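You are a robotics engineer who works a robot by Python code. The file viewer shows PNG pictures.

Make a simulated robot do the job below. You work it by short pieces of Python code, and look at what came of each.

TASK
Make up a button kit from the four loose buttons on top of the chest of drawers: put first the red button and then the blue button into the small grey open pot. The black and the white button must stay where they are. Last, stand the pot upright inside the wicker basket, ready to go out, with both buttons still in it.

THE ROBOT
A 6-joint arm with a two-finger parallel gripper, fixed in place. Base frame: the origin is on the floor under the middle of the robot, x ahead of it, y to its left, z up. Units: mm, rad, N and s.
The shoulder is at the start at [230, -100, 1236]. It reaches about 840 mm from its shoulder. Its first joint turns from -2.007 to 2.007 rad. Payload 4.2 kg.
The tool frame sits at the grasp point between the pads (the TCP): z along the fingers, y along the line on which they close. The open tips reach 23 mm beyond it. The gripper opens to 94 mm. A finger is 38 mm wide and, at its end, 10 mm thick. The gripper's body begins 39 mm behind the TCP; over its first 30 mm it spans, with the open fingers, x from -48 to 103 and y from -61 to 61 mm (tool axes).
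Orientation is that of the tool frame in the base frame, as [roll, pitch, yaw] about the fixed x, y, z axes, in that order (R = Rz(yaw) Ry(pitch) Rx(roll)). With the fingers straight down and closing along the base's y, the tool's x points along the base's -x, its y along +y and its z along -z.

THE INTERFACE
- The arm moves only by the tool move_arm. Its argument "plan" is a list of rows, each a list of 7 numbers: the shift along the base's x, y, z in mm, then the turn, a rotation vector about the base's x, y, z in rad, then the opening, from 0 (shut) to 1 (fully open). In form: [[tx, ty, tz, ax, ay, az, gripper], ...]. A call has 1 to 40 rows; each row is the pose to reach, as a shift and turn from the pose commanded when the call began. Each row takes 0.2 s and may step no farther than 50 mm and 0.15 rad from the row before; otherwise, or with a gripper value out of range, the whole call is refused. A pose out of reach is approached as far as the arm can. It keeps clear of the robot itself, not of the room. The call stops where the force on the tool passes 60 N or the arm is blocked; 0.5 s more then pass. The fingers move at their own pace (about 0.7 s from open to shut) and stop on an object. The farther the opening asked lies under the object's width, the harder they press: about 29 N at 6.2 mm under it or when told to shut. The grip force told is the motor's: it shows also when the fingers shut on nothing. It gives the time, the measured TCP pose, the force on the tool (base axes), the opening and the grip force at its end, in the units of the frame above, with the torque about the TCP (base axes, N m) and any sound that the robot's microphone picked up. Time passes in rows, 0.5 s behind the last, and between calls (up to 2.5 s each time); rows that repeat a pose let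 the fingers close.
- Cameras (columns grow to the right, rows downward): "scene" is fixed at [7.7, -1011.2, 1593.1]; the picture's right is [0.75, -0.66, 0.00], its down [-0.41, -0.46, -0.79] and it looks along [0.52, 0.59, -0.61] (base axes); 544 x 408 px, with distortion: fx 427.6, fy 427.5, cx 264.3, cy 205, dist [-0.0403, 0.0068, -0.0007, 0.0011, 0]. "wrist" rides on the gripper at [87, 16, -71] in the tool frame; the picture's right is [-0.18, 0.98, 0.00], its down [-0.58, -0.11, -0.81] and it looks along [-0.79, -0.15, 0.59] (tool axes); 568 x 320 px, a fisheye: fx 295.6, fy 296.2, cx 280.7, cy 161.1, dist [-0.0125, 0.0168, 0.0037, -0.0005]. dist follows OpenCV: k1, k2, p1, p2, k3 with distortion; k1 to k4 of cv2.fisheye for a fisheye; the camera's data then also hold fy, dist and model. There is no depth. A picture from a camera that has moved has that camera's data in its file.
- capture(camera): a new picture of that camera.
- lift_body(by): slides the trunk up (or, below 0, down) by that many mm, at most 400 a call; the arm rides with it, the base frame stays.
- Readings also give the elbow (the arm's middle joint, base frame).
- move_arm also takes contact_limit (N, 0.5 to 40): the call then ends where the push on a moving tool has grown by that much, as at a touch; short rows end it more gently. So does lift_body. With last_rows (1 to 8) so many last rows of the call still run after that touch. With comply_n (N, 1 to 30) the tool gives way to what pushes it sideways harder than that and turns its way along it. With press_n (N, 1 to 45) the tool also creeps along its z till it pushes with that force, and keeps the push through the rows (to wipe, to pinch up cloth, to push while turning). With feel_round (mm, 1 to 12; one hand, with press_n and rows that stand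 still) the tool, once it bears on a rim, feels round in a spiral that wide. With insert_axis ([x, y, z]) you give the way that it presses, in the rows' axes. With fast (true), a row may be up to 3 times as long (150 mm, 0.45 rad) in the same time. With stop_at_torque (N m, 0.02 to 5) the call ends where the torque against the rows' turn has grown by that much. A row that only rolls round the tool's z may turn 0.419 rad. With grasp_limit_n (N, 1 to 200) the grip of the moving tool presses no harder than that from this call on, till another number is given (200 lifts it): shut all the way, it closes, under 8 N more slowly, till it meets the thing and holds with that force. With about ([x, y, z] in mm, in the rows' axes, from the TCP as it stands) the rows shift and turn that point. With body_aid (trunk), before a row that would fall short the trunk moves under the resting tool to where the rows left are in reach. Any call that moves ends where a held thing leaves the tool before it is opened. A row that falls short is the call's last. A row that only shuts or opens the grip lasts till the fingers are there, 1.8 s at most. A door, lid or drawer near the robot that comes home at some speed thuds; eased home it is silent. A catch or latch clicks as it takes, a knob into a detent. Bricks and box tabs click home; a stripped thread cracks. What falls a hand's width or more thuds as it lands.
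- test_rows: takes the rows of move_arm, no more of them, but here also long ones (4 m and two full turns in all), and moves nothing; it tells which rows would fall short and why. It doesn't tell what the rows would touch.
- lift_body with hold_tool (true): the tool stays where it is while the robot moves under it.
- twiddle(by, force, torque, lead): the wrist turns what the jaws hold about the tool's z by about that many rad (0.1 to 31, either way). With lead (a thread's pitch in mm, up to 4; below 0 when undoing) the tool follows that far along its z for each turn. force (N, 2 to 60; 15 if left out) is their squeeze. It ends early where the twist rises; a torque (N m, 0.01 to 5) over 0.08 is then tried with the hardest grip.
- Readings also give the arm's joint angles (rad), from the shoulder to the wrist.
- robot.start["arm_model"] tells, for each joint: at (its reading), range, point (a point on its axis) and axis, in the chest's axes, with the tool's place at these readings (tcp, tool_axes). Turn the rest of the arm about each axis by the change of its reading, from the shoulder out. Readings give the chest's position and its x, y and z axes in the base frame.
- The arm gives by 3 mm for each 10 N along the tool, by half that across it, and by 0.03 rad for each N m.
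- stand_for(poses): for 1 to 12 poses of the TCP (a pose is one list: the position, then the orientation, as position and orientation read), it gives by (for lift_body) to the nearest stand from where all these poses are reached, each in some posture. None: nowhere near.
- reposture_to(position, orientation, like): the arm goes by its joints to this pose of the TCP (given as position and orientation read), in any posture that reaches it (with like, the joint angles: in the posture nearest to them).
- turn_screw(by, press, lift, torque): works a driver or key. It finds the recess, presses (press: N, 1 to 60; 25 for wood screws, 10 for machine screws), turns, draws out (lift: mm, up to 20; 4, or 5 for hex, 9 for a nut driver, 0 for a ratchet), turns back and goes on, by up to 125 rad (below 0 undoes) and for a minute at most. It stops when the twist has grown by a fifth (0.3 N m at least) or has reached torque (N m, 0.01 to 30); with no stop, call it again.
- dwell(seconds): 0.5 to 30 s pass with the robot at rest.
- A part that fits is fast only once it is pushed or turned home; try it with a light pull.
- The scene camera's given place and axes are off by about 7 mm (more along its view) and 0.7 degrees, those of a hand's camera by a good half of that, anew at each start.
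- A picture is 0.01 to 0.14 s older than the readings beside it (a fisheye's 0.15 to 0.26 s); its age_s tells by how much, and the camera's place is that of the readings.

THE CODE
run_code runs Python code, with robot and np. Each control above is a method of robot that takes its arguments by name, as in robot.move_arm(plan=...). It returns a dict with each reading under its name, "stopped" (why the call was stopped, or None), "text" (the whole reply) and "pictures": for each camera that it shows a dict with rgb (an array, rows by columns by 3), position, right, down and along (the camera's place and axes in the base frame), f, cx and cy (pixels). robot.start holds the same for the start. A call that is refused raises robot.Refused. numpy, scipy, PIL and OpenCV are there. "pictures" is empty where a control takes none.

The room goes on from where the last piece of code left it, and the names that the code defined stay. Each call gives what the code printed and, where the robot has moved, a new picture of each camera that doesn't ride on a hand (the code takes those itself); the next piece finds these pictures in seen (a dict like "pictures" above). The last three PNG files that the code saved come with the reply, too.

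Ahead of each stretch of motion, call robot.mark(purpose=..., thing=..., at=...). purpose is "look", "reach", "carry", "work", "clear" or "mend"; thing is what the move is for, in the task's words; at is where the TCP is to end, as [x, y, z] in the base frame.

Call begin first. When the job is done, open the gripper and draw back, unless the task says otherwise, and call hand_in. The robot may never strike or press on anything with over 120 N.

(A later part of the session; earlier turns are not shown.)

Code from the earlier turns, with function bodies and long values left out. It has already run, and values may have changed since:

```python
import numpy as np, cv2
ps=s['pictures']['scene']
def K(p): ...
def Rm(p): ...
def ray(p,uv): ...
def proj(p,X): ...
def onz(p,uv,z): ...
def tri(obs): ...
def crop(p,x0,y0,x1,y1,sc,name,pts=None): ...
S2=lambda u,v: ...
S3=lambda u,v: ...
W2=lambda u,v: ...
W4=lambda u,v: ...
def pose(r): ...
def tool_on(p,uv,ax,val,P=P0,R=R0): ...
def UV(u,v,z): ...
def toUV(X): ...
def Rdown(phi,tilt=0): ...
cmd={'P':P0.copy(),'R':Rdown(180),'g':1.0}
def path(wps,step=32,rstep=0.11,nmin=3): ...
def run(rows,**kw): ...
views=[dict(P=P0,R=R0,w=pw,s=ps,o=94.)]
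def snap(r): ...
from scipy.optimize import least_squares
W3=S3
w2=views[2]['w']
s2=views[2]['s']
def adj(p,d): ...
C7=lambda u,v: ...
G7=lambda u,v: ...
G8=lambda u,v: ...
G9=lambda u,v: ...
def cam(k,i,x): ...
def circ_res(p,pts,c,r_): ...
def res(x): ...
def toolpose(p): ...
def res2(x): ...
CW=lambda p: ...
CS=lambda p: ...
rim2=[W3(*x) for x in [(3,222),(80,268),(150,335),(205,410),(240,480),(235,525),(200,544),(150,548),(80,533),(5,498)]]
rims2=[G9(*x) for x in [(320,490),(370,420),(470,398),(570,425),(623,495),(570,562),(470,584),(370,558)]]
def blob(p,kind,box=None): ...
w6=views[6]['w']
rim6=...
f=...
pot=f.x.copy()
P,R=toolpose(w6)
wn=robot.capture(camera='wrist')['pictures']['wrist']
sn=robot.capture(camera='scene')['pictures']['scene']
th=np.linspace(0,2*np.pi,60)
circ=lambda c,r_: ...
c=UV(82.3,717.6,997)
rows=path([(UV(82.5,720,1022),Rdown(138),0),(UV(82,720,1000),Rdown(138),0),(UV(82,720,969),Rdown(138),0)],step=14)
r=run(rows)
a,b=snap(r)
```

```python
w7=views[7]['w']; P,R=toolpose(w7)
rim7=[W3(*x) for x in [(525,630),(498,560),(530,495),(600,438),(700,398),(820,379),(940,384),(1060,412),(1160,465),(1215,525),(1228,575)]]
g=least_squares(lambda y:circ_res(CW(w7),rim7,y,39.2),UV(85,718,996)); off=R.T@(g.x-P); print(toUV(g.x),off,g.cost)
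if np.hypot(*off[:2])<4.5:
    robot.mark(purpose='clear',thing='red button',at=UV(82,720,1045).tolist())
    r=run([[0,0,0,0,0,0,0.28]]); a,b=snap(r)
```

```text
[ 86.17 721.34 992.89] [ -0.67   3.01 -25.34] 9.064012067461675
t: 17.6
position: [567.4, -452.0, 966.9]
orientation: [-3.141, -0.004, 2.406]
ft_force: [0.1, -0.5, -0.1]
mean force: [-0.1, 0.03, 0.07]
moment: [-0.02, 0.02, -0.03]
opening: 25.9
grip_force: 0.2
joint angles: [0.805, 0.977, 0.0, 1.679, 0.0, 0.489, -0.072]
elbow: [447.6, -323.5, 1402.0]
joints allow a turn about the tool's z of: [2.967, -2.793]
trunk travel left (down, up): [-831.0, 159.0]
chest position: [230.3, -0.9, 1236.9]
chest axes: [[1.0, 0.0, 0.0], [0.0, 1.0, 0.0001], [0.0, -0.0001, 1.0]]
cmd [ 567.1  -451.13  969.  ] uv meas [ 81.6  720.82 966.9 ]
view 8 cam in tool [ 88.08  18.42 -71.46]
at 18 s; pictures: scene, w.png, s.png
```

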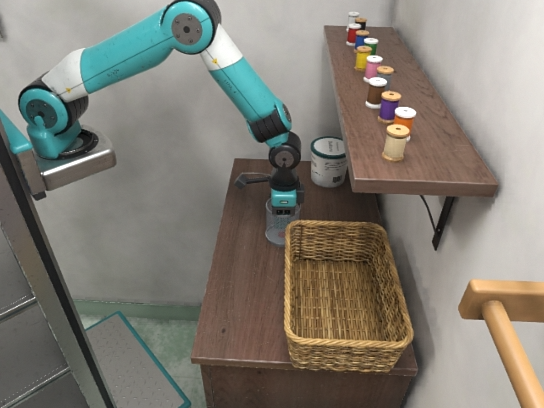

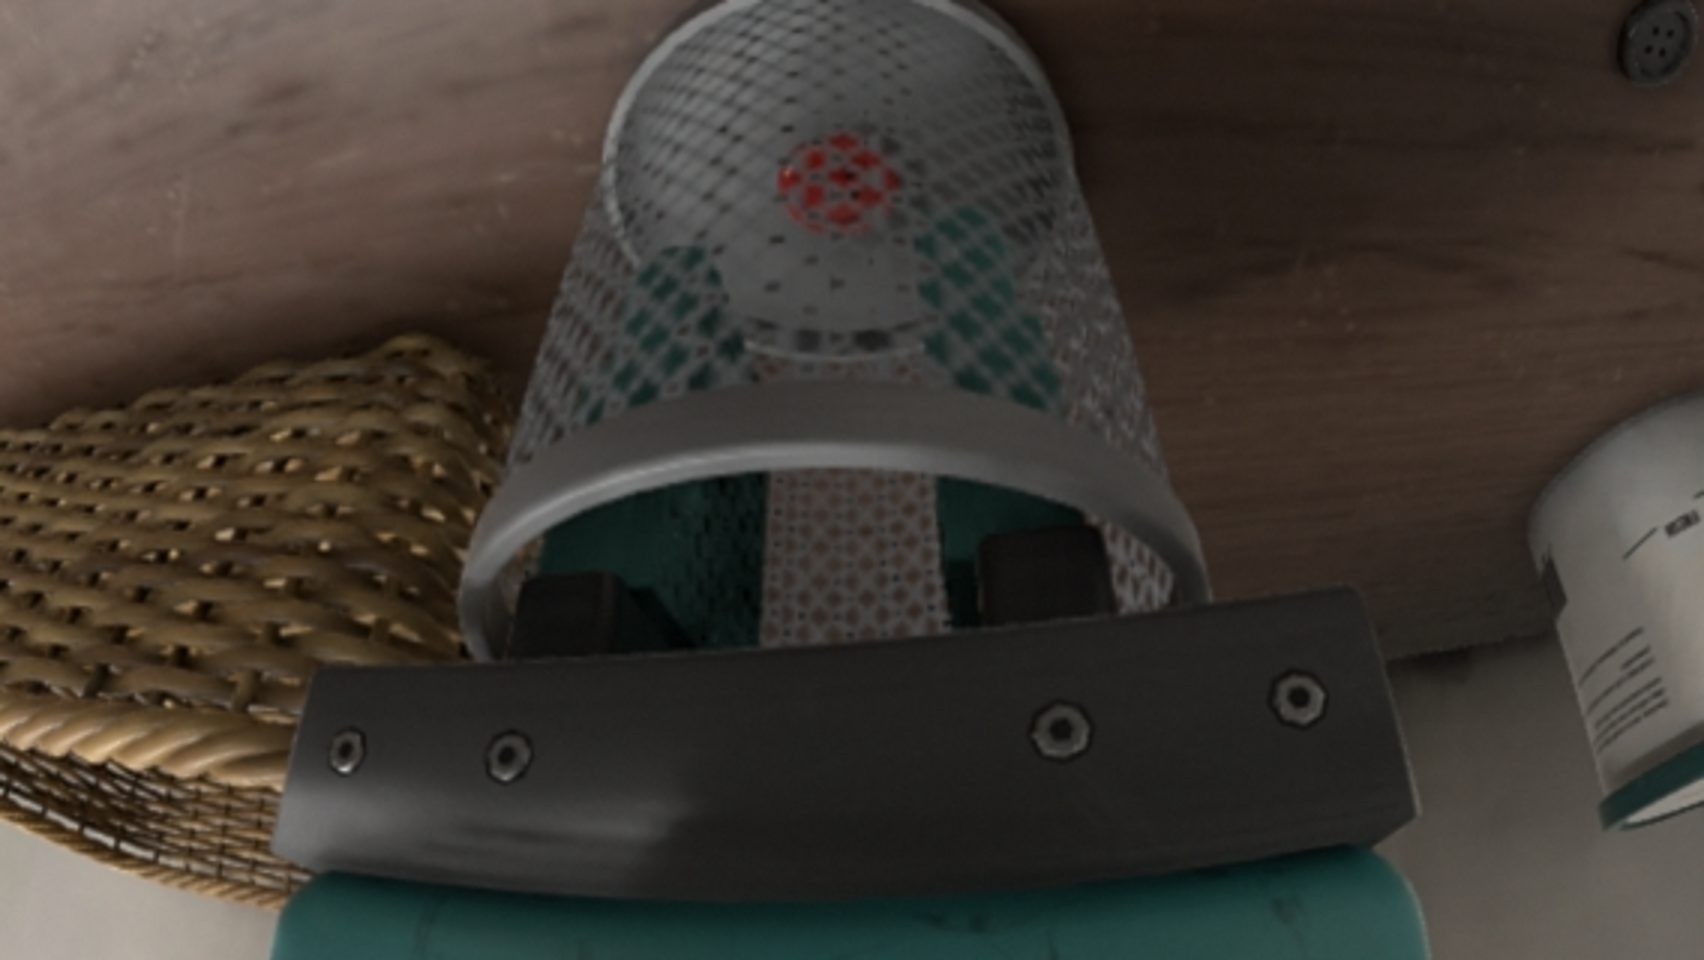

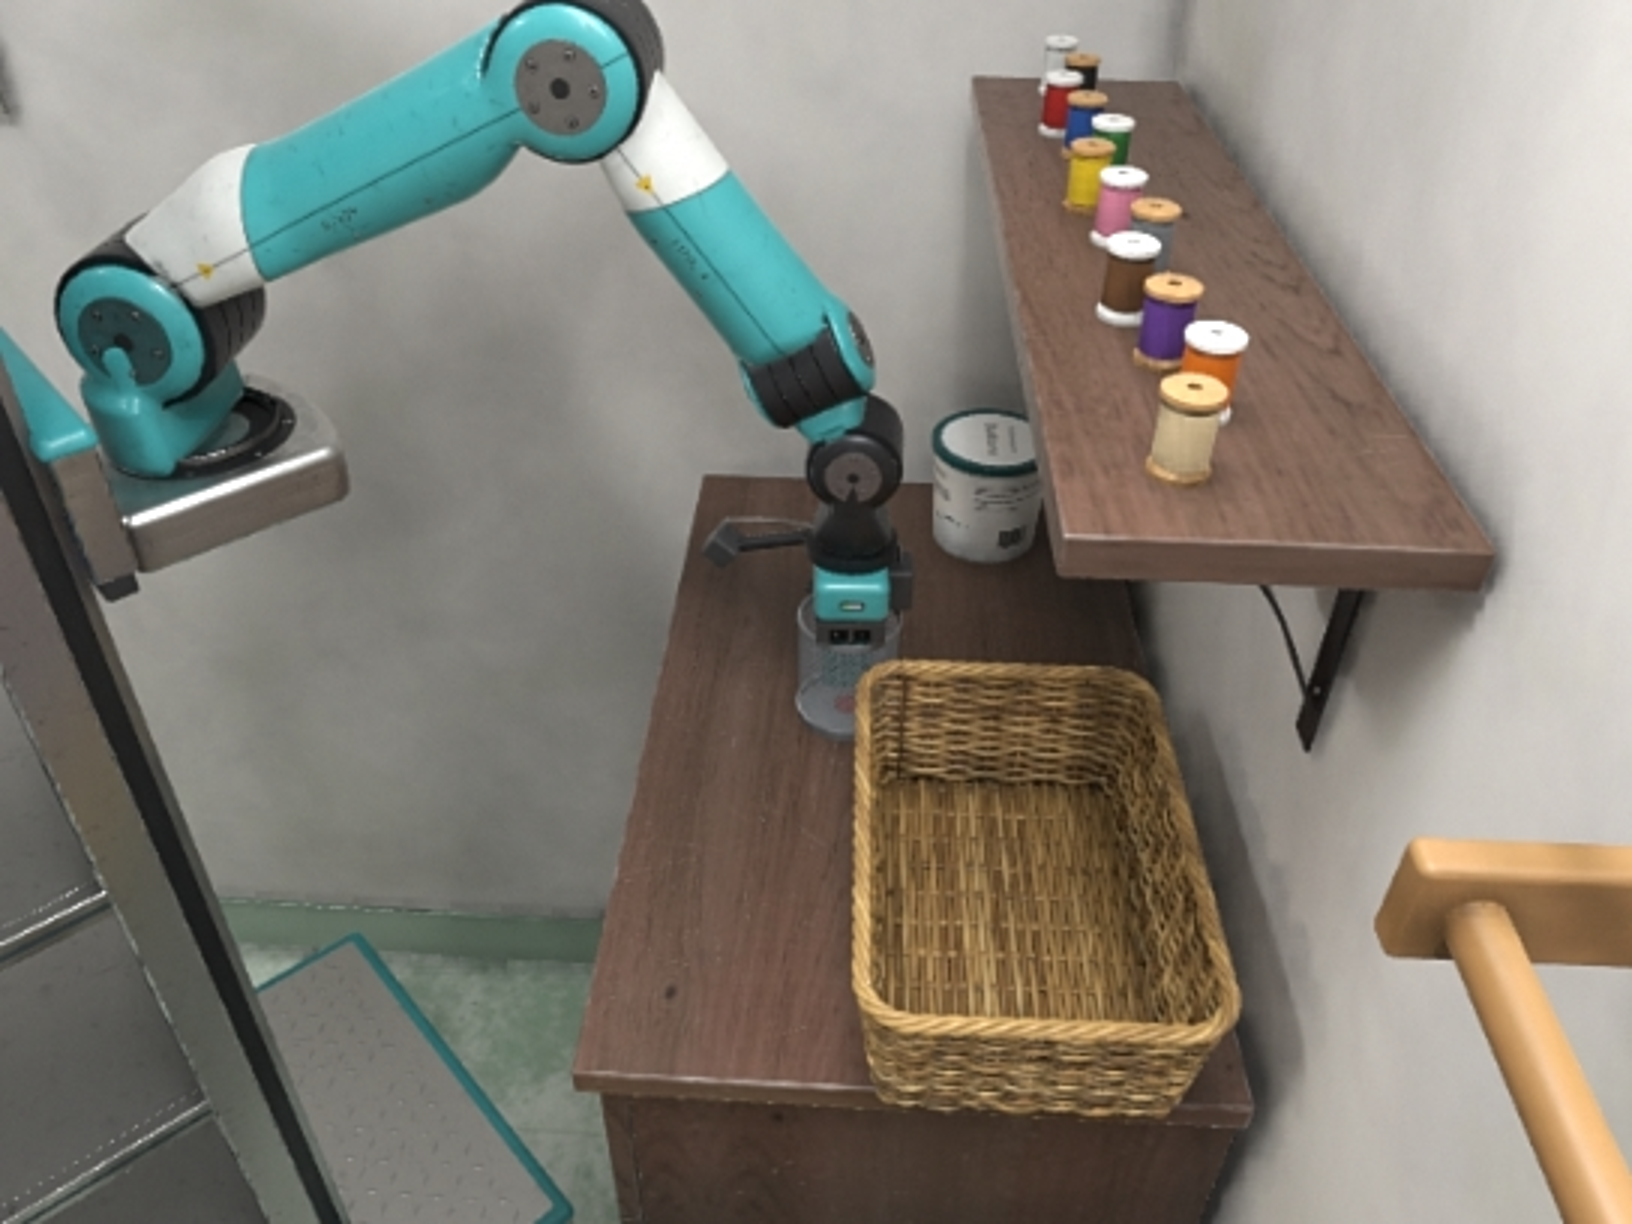

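```python
w8=views[8]['w']; P,R=toolpose(w8)
rim8=[W3(*x) for x in [(483,650),(473,605),(500,555),(570,503),(680,467),(820,454),(940,463),(1060,495),(1150,542),(1195,590)]]
g=least_squares(lambda y:circ_res(CW(w8),rim8,y,39.2),UV(85,718,996)); off=R.T@(g.x-P); print(toUV(g.x),off,g.cost)
bot8=[W3(*x) for x in [(635,255),(608,170),(630,95),(690,30),(735,3),(960,5),(1030,70),(1066,160),(1055,240),(900,350),(830,358),(760,348)]]
g=least_squares(lambda y:circ_res(CW(w8),bot8,y,39.2),UV(85,718,908)); off=R.T@(g.x-P); print(toUV(g.x),off,g.cost)
bot7=[W3(*x) for x in [(665,240),(630,150),(645,75),(700,8),(1015,5),(1070,80),(1085,150),(1065,225),(1010,282)]]
P,R=toolpose(w7); g=least_squares(lambda y:circ_res(CW(w7),bot7,y,39.2),UV(85,718,908)); off=R.T@(g.x-P); print(toUV(g.x),off,g.cost)
rows=path([(UV(82,721,1044),Rdown(138),0.19)],step=20); rows[:,6]=0.19
rows=np.r_[[[0,0,0.5,0,0,0,0.19]],rows]
r=run(rows); a,b=snap(r)
```

```text
[ 83.46 722.46 996.86] [ -3.06  -0.5  -29.96] 3.6241992330744233
[ 83.98 720.23 911.19] [-1.23  0.08 55.72] 2.755428938307063
[ 87.   719.21 907.21] [ 1.19  3.87 60.35] 1.0224075175387088
t: 19.6
position: [567.8, -451.5, 1043.9]
orientation: [3.14, -0.003, 2.408]
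ft_force: [-0.4, 0.7, 0.0]
moment: [-0.02, -0.02, 0.02]
opening: 17.9
grip_force: 0.0
joint angles: [0.806, 0.808, 0.0, 1.712, 0.0, 0.621, -0.072]
elbow: [424.8, -302.5, 1452.3]
joints allow a turn about the tool's z of: [2.967, -2.793]
trunk travel left (down, up): [-831.0, 159.0]
chest position: [230.2, -0.8, 1236.9]
chest axes: [[1.0, 0.0, 0.0], [0.0, 1.0, 0.0001], [0.0, -0.0001, 1.0]]
cmd [ 567.81 -451.84 1044.  ] uv meas [  82.24  720.75 1043.9 ]
view 9 cam in tool [ 87.38  17.8  -70.31]
at 20 s; pictures: scene, w.png, s.png
```

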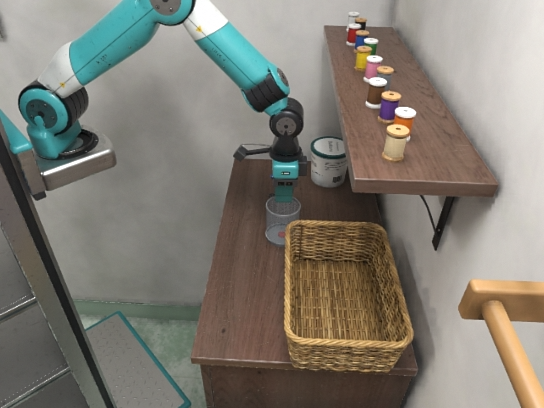

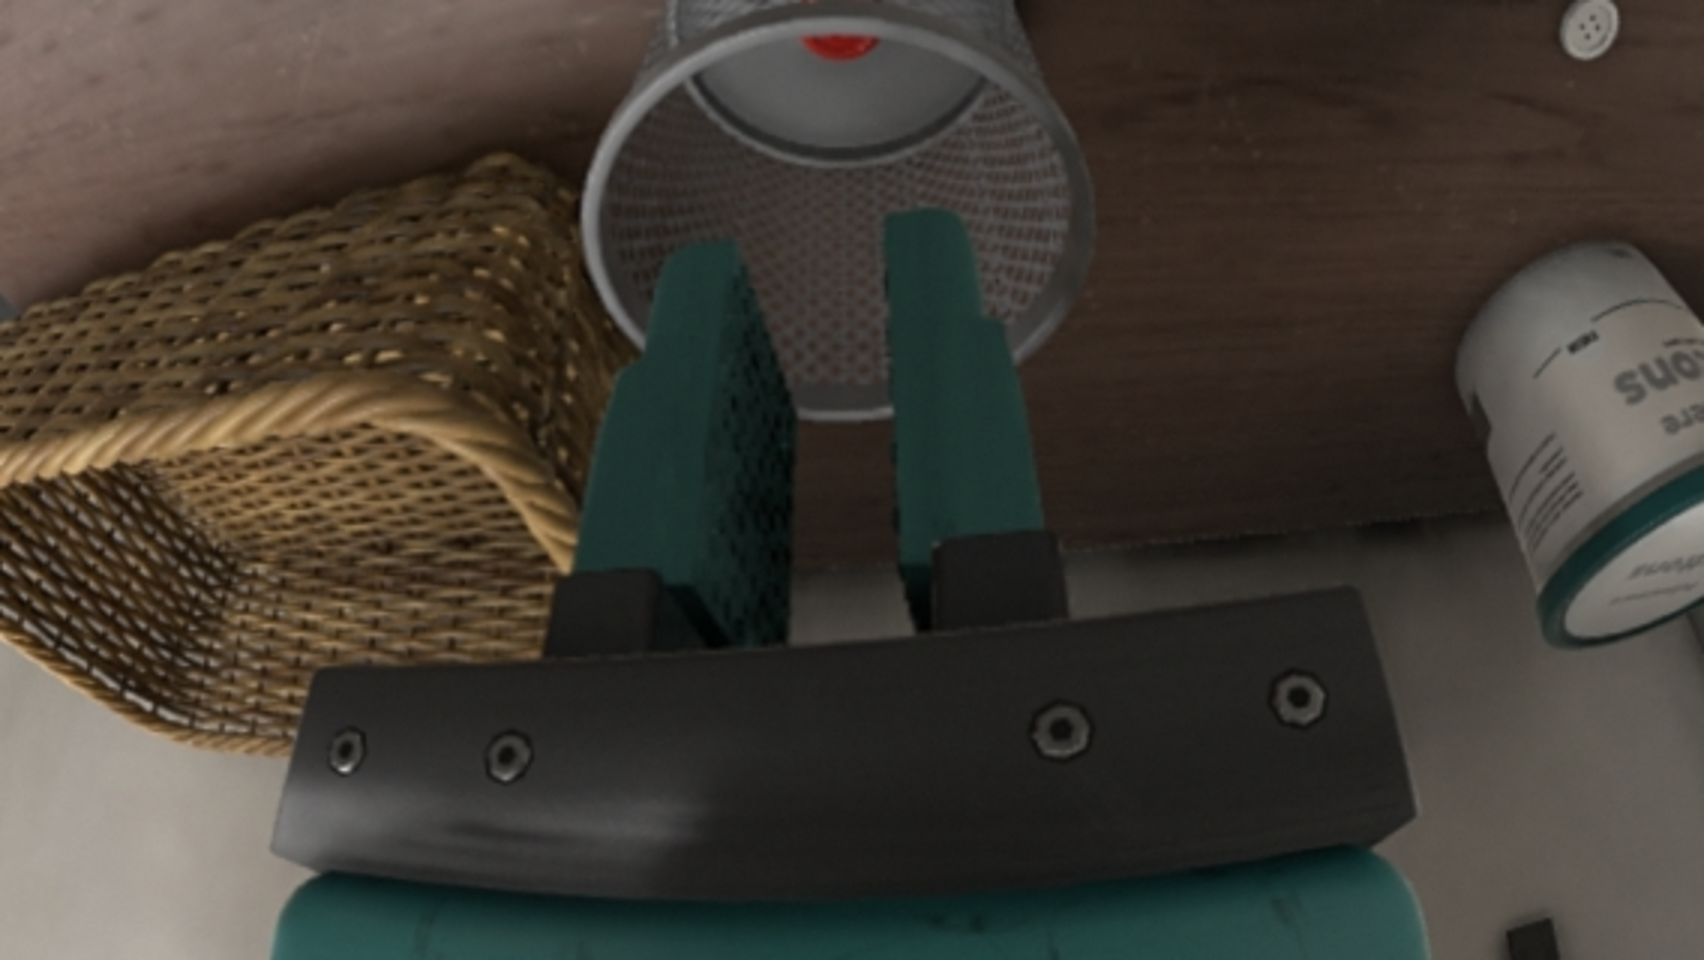

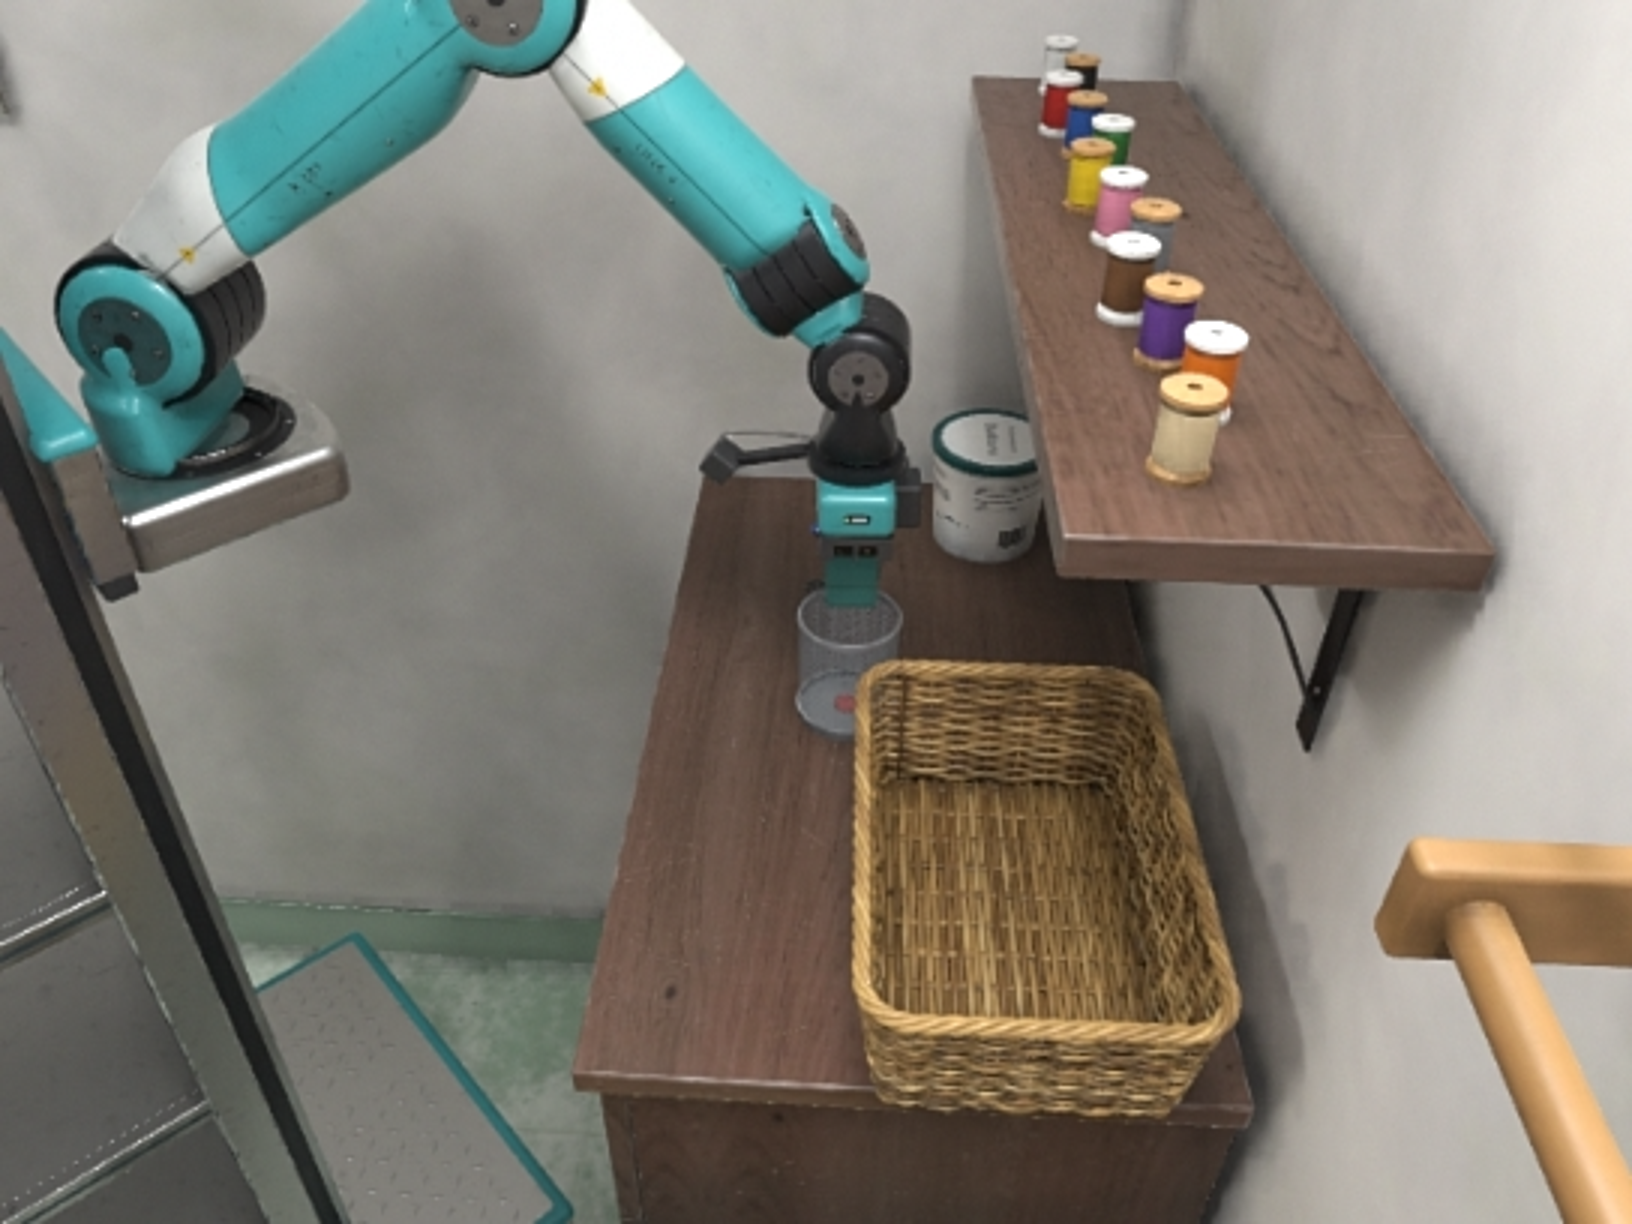

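```python
print('far edge',toUV(onz(CS(ps),S3(800,479),901)))
sn=robot.capture(camera='scene')['pictures']['scene']
robot.mark(purpose='reach',thing='blue button',at=UV(348,691,923).tolist())
rows=path([(UV(165,714,1044),Rdown(140),0.25),(UV(290,697,1012),Rdown(144),0.37),(UV(341,691.5,968),Rdown(145),0.37),(UV(348,691,940),Rdown(145),0.37)],step=30)
r=run(rows); a,b=snap(r); print(toUV(toolpose(a)[0]))
```

```text
far edge [445.16 663.79 901.  ]
t: 22.9
position: [735.5, -243.1, 938.3]
orientation: [3.138, 0.0, 2.53]
ft_force: [0.1, -0.5, 1.0]
moment: [-0.01, 0.01, 0.0]
opening: 35.2
grip_force: 0.1
joint angles: [0.278, 1.11, 0.0, 1.471, -0.003, 0.559, 0.335]
elbow: [546.5, -188.3, 1354.8]
joints allow a turn about the tool's z of: [2.618, -3.316]
trunk travel left (down, up): [-831.0, 159.0]
chest position: [230.2, -0.8, 1237.0]
chest axes: [[1.0, 0.0, 0.0], [0.0, 1.0, 0.0001], [0.0, -0.0001, 1.0]]
cmd [ 734.68 -242.54  940.  ] uv meas [348.18 691.97 938.3 ]
view 10 cam in tool [ 85.82  16.05 -72.94]
[347.93 692.92 939.98]
at 23 s; pictures: scene, w.png, s.png
```

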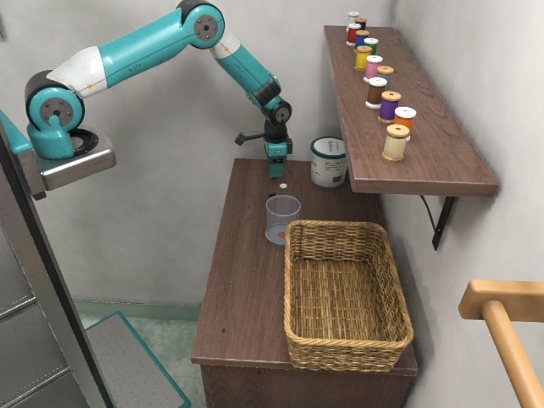

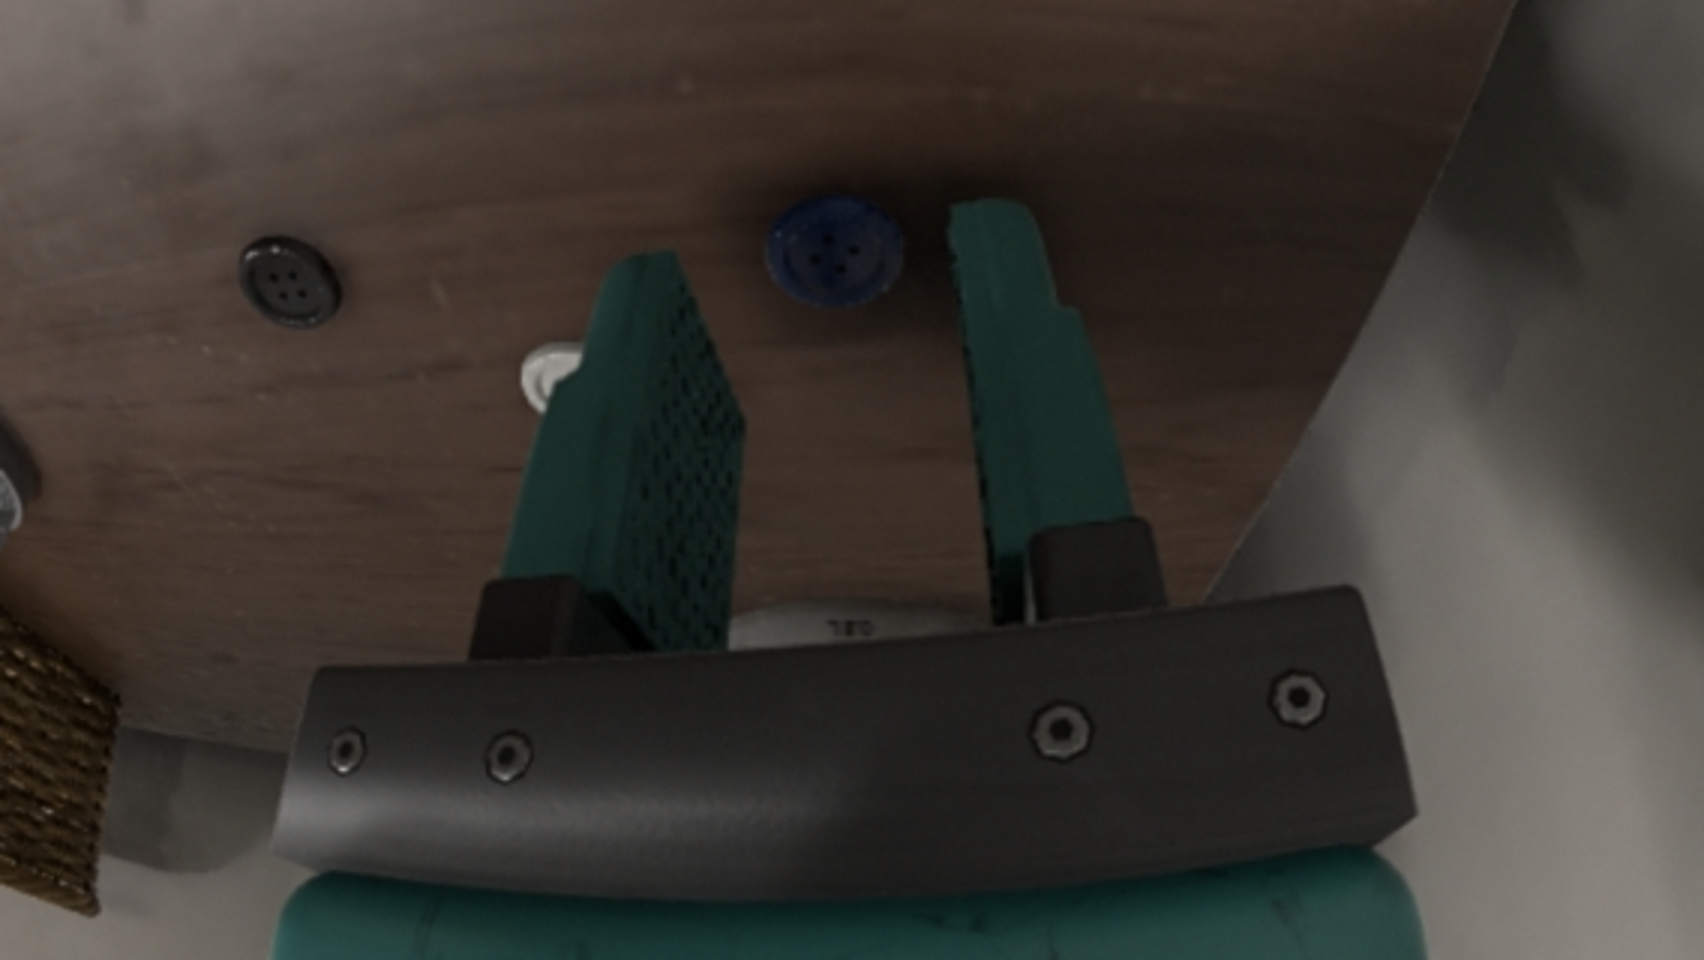

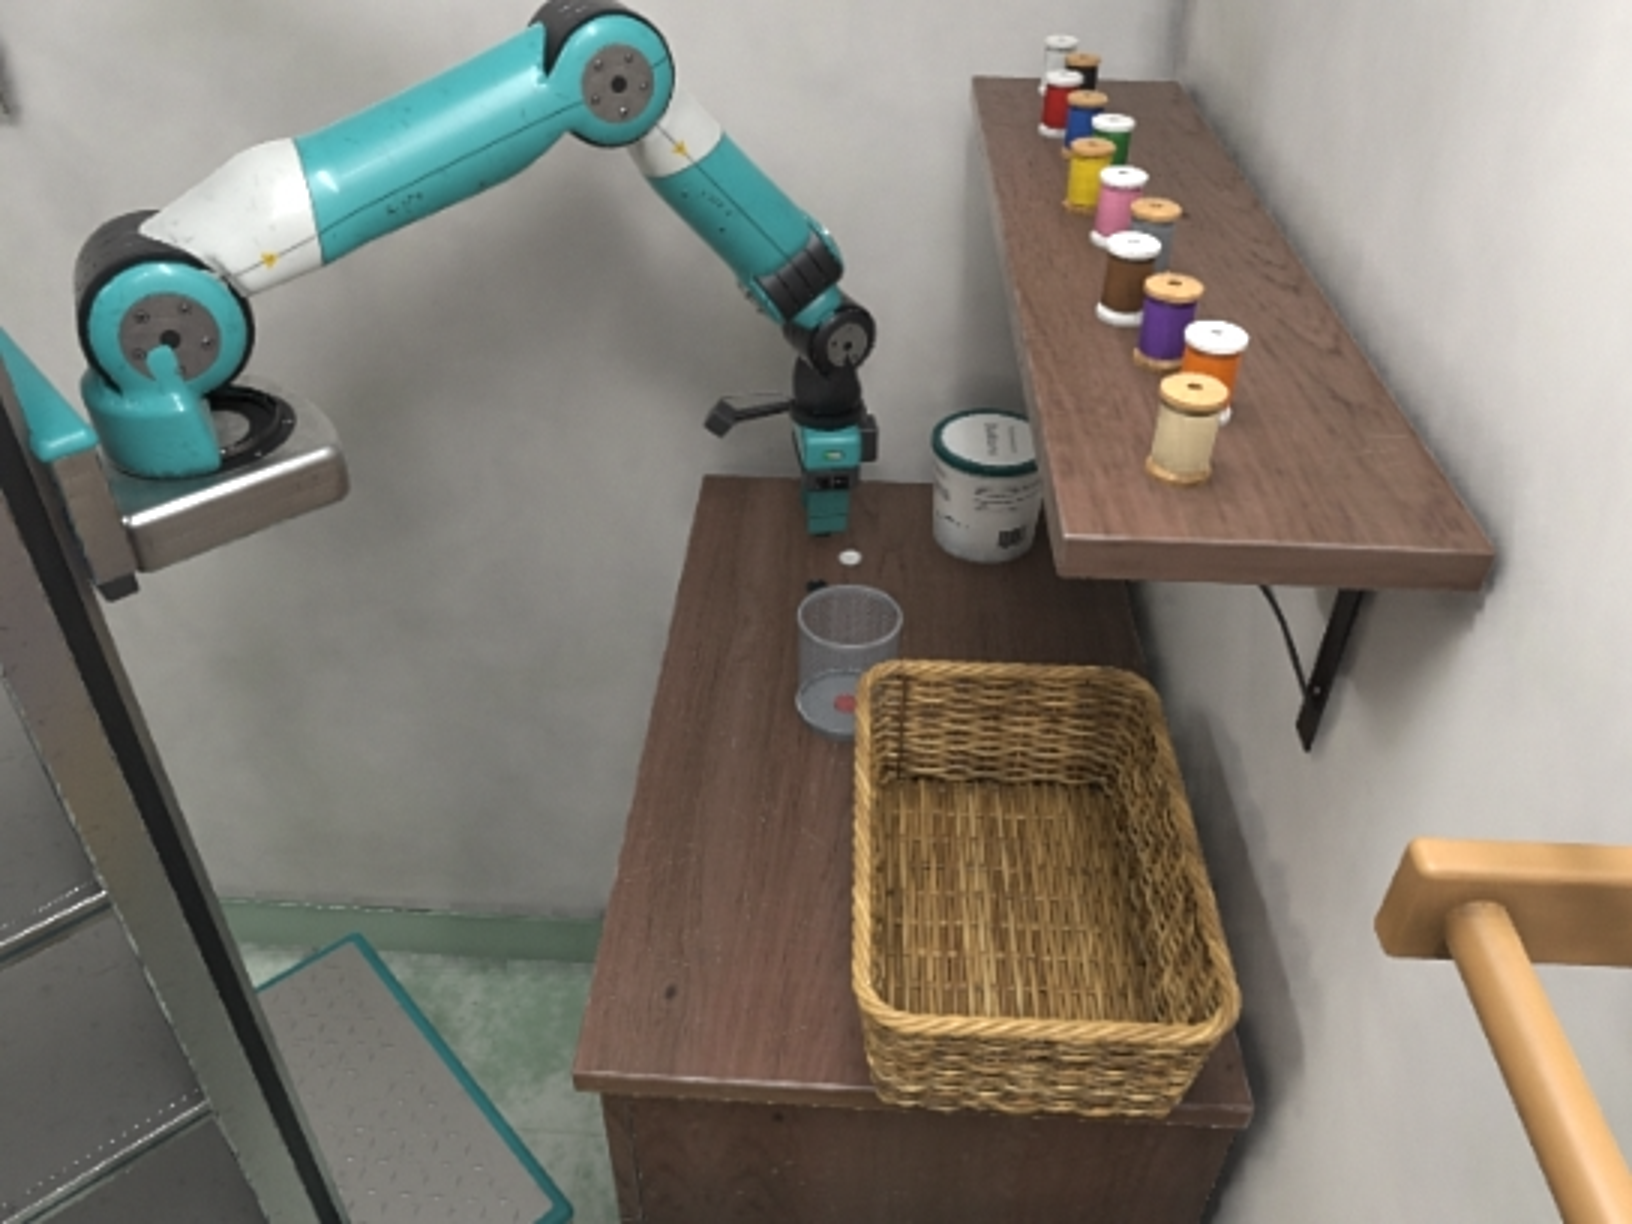

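```python
P,R=toolpose(a); off=R.T@(onz(CW(a),W3(835,251),904.5)-P); print(off, R.T@(onz(CW(a),W3(565,382),904.5)-P))
sh=cmd['R']@np.array([off[0]*0.7,0,0]); Pb=cmd['P'].copy()
dz=[-4,-8,-10.5]+list(-10.5-1.2*np.arange(1,10))
r=run([[sh[0]*min(1,(i+1)/3),sh[1]*min(1,(i+1)/3),d,0,0,0,0.37] for i,d in enumerate(dz)],contact_limit=3)
if r['stopped'] and abs(r['position'][2]-922.1)<2.2:
    cmd['P']=np.array([Pb[0]+sh[0],Pb[1]+sh[1],r['position'][2]+1.9]); cmd['R']=Rdown(145)
    r=run([[0,0,0.4,0,0,0,0.0]]*4,grasp_limit_n=12)
a,b=snap(r); print(toUV(toolpose(a)[0]))
```

```text
[ 2.85  0.31 35.48] [-15.75 -52.3   35.39]
t: 25.4
position: [734.2, -241.9, 923.7]
orientation: [3.14, 0.0, 2.53]
ft_force: [-1.0, 0.5, -0.5]
moment: [0.0, 0.02, 0.0]
opening: 35.2
grip_force: 0.0
joint angles: [0.276, 1.143, 0.0, 1.463, -0.002, 0.536, 0.337]
elbow: [553.1, -190.3, 1349.8]
joints allow a turn about the tool's z of: [2.618, -3.316]
trunk travel left (down, up): [-831.0, 159.0]
chest position: [230.3, -0.8, 1236.9]
chest axes: [[1.0, 0.0, 0.0], [0.0, 1.0, 0.0001], [0.0, -0.0001, 1.0]]
stopped in row 10: the force on the tool changed by as much as was asked; the commanded pose now lies on the row's line, as far along as the tool got
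cmd [ 734.2 -241.9  923.7] uv meas [348.11 690.21 923.7 ]
t: 27.2
position: [734.2, -242.3, 923.6]
orientation: [3.139, -0.001, 2.528]
ft_force: [-0.6, 0.2, 1.0]
mean force: [-0.47, -0.14, 0.23]
moment: [-0.02, 0.02, -0.01]
opening: 20.8
grip_force: 10.8
joint angles: [0.276, 1.143, 0.0, 1.461, -0.002, 0.538, 0.337]
elbow: [553.1, -190.3, 1349.8]
joints allow a turn about the tool's z of: [2.618, -3.316]
trunk travel left (down, up): [-831.0, 159.0]
chest position: [230.3, -0.8, 1236.9]
chest axes: [[1.0, 0.0, 0.0], [0.0, 1.0, 0.0001], [0.0, -0.0001, 1.0]]
cmd [ 733.05 -241.39  926.  ] uv meas [347.83 690.49 923.6 ]
view 11 cam in tool [ 87.34  17.12 -71.07]
[348.32 689.67 923.32]
at 27 s; pictures: scene, w.png, s.png
```

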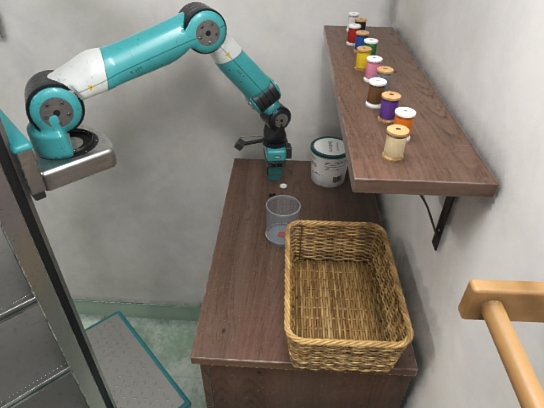

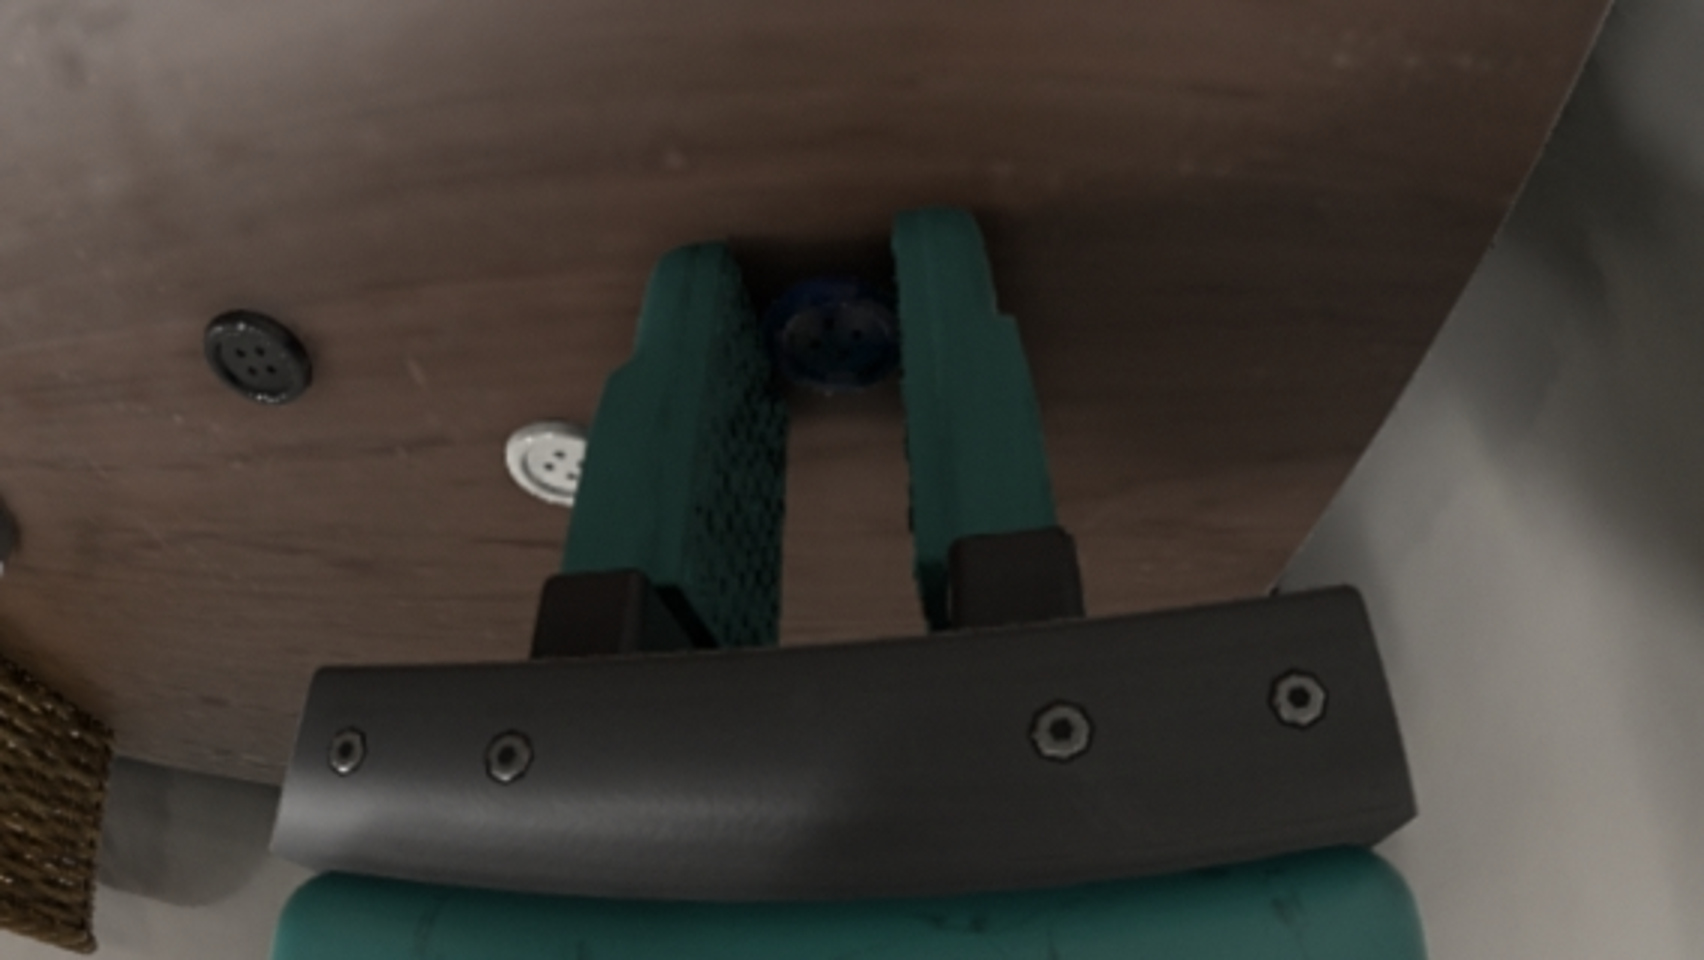

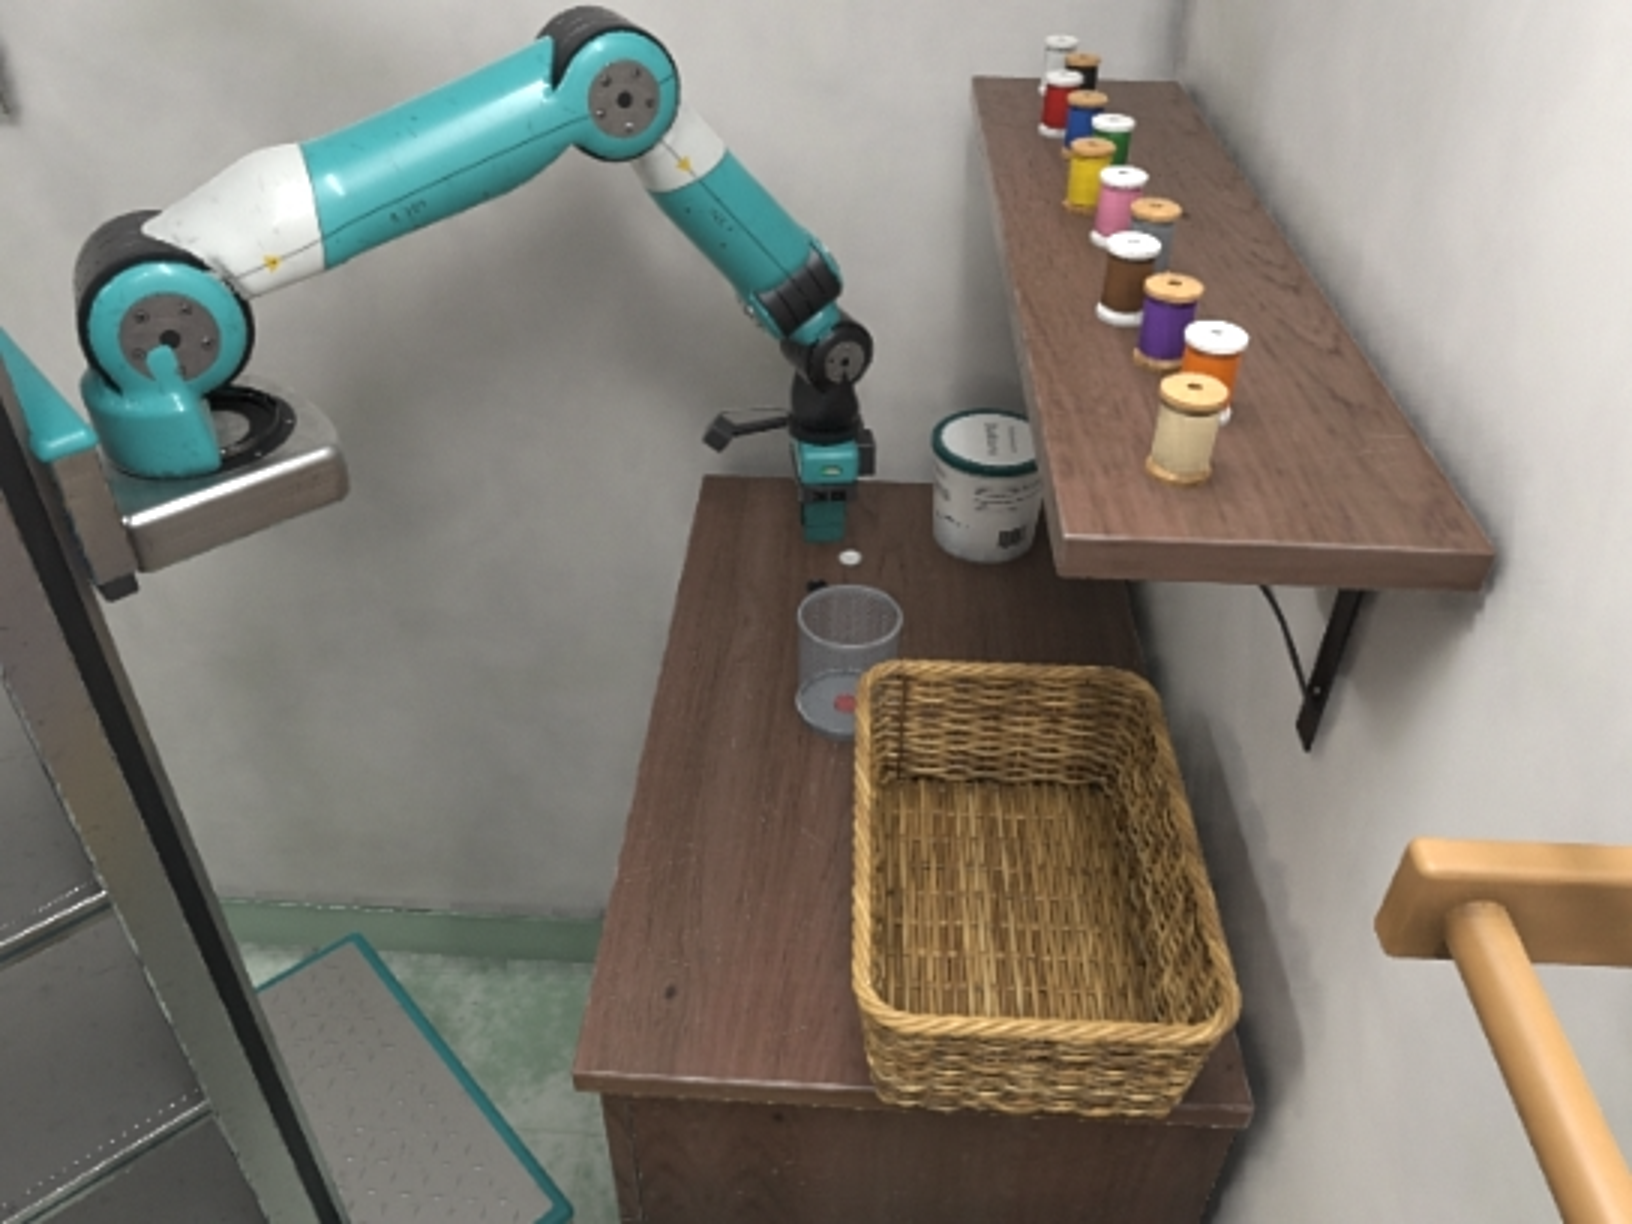

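```python
robot.mark(purpose='carry',thing='blue button',at=UV(82,721,976).tolist())
rows=path([(UV(344,689.5,958),Rdown(145),0),(UV(290,696,1012),Rdown(144),0),(UV(170,710,1046),Rdown(140),0),(UV(82,721,1038),Rdown(138),0)],step=28)
r=run(rows); a,b=snap(r); print(toUV(toolpose(a)[0]))
```

```text
t: 30.9
position: [568.9, -451.5, 1035.4]
orientation: [-3.139, -0.003, 2.409]
ft_force: [-0.6, 0.0, 0.7]
moment: [0.0, 0.04, -0.01]
opening: 20.8
grip_force: 11.1
joint angles: [0.803, 0.826, 0.0, 1.707, 0.0, 0.611, -0.07]
elbow: [425.8, -302.1, 1446.6]
joints allow a turn about the tool's z of: [2.967, -2.793]
trunk travel left (down, up): [-831.0, 159.0]
chest position: [230.3, -0.8, 1236.9]
chest axes: [[1.0, 0.0, -0.0001], [0.0, 1.0, 0.0001], [0.0001, -0.0001, 1.0]]
cmd [ 567.81 -451.84 1038.  ] uv meas [  83.01  721.53 1035.4 ]
view 12 cam in tool [ 86.78  16.64 -72.58]
[  83.16  721.33 1036.57]
at 31 s; pictures: scene, w.png, s.png
```

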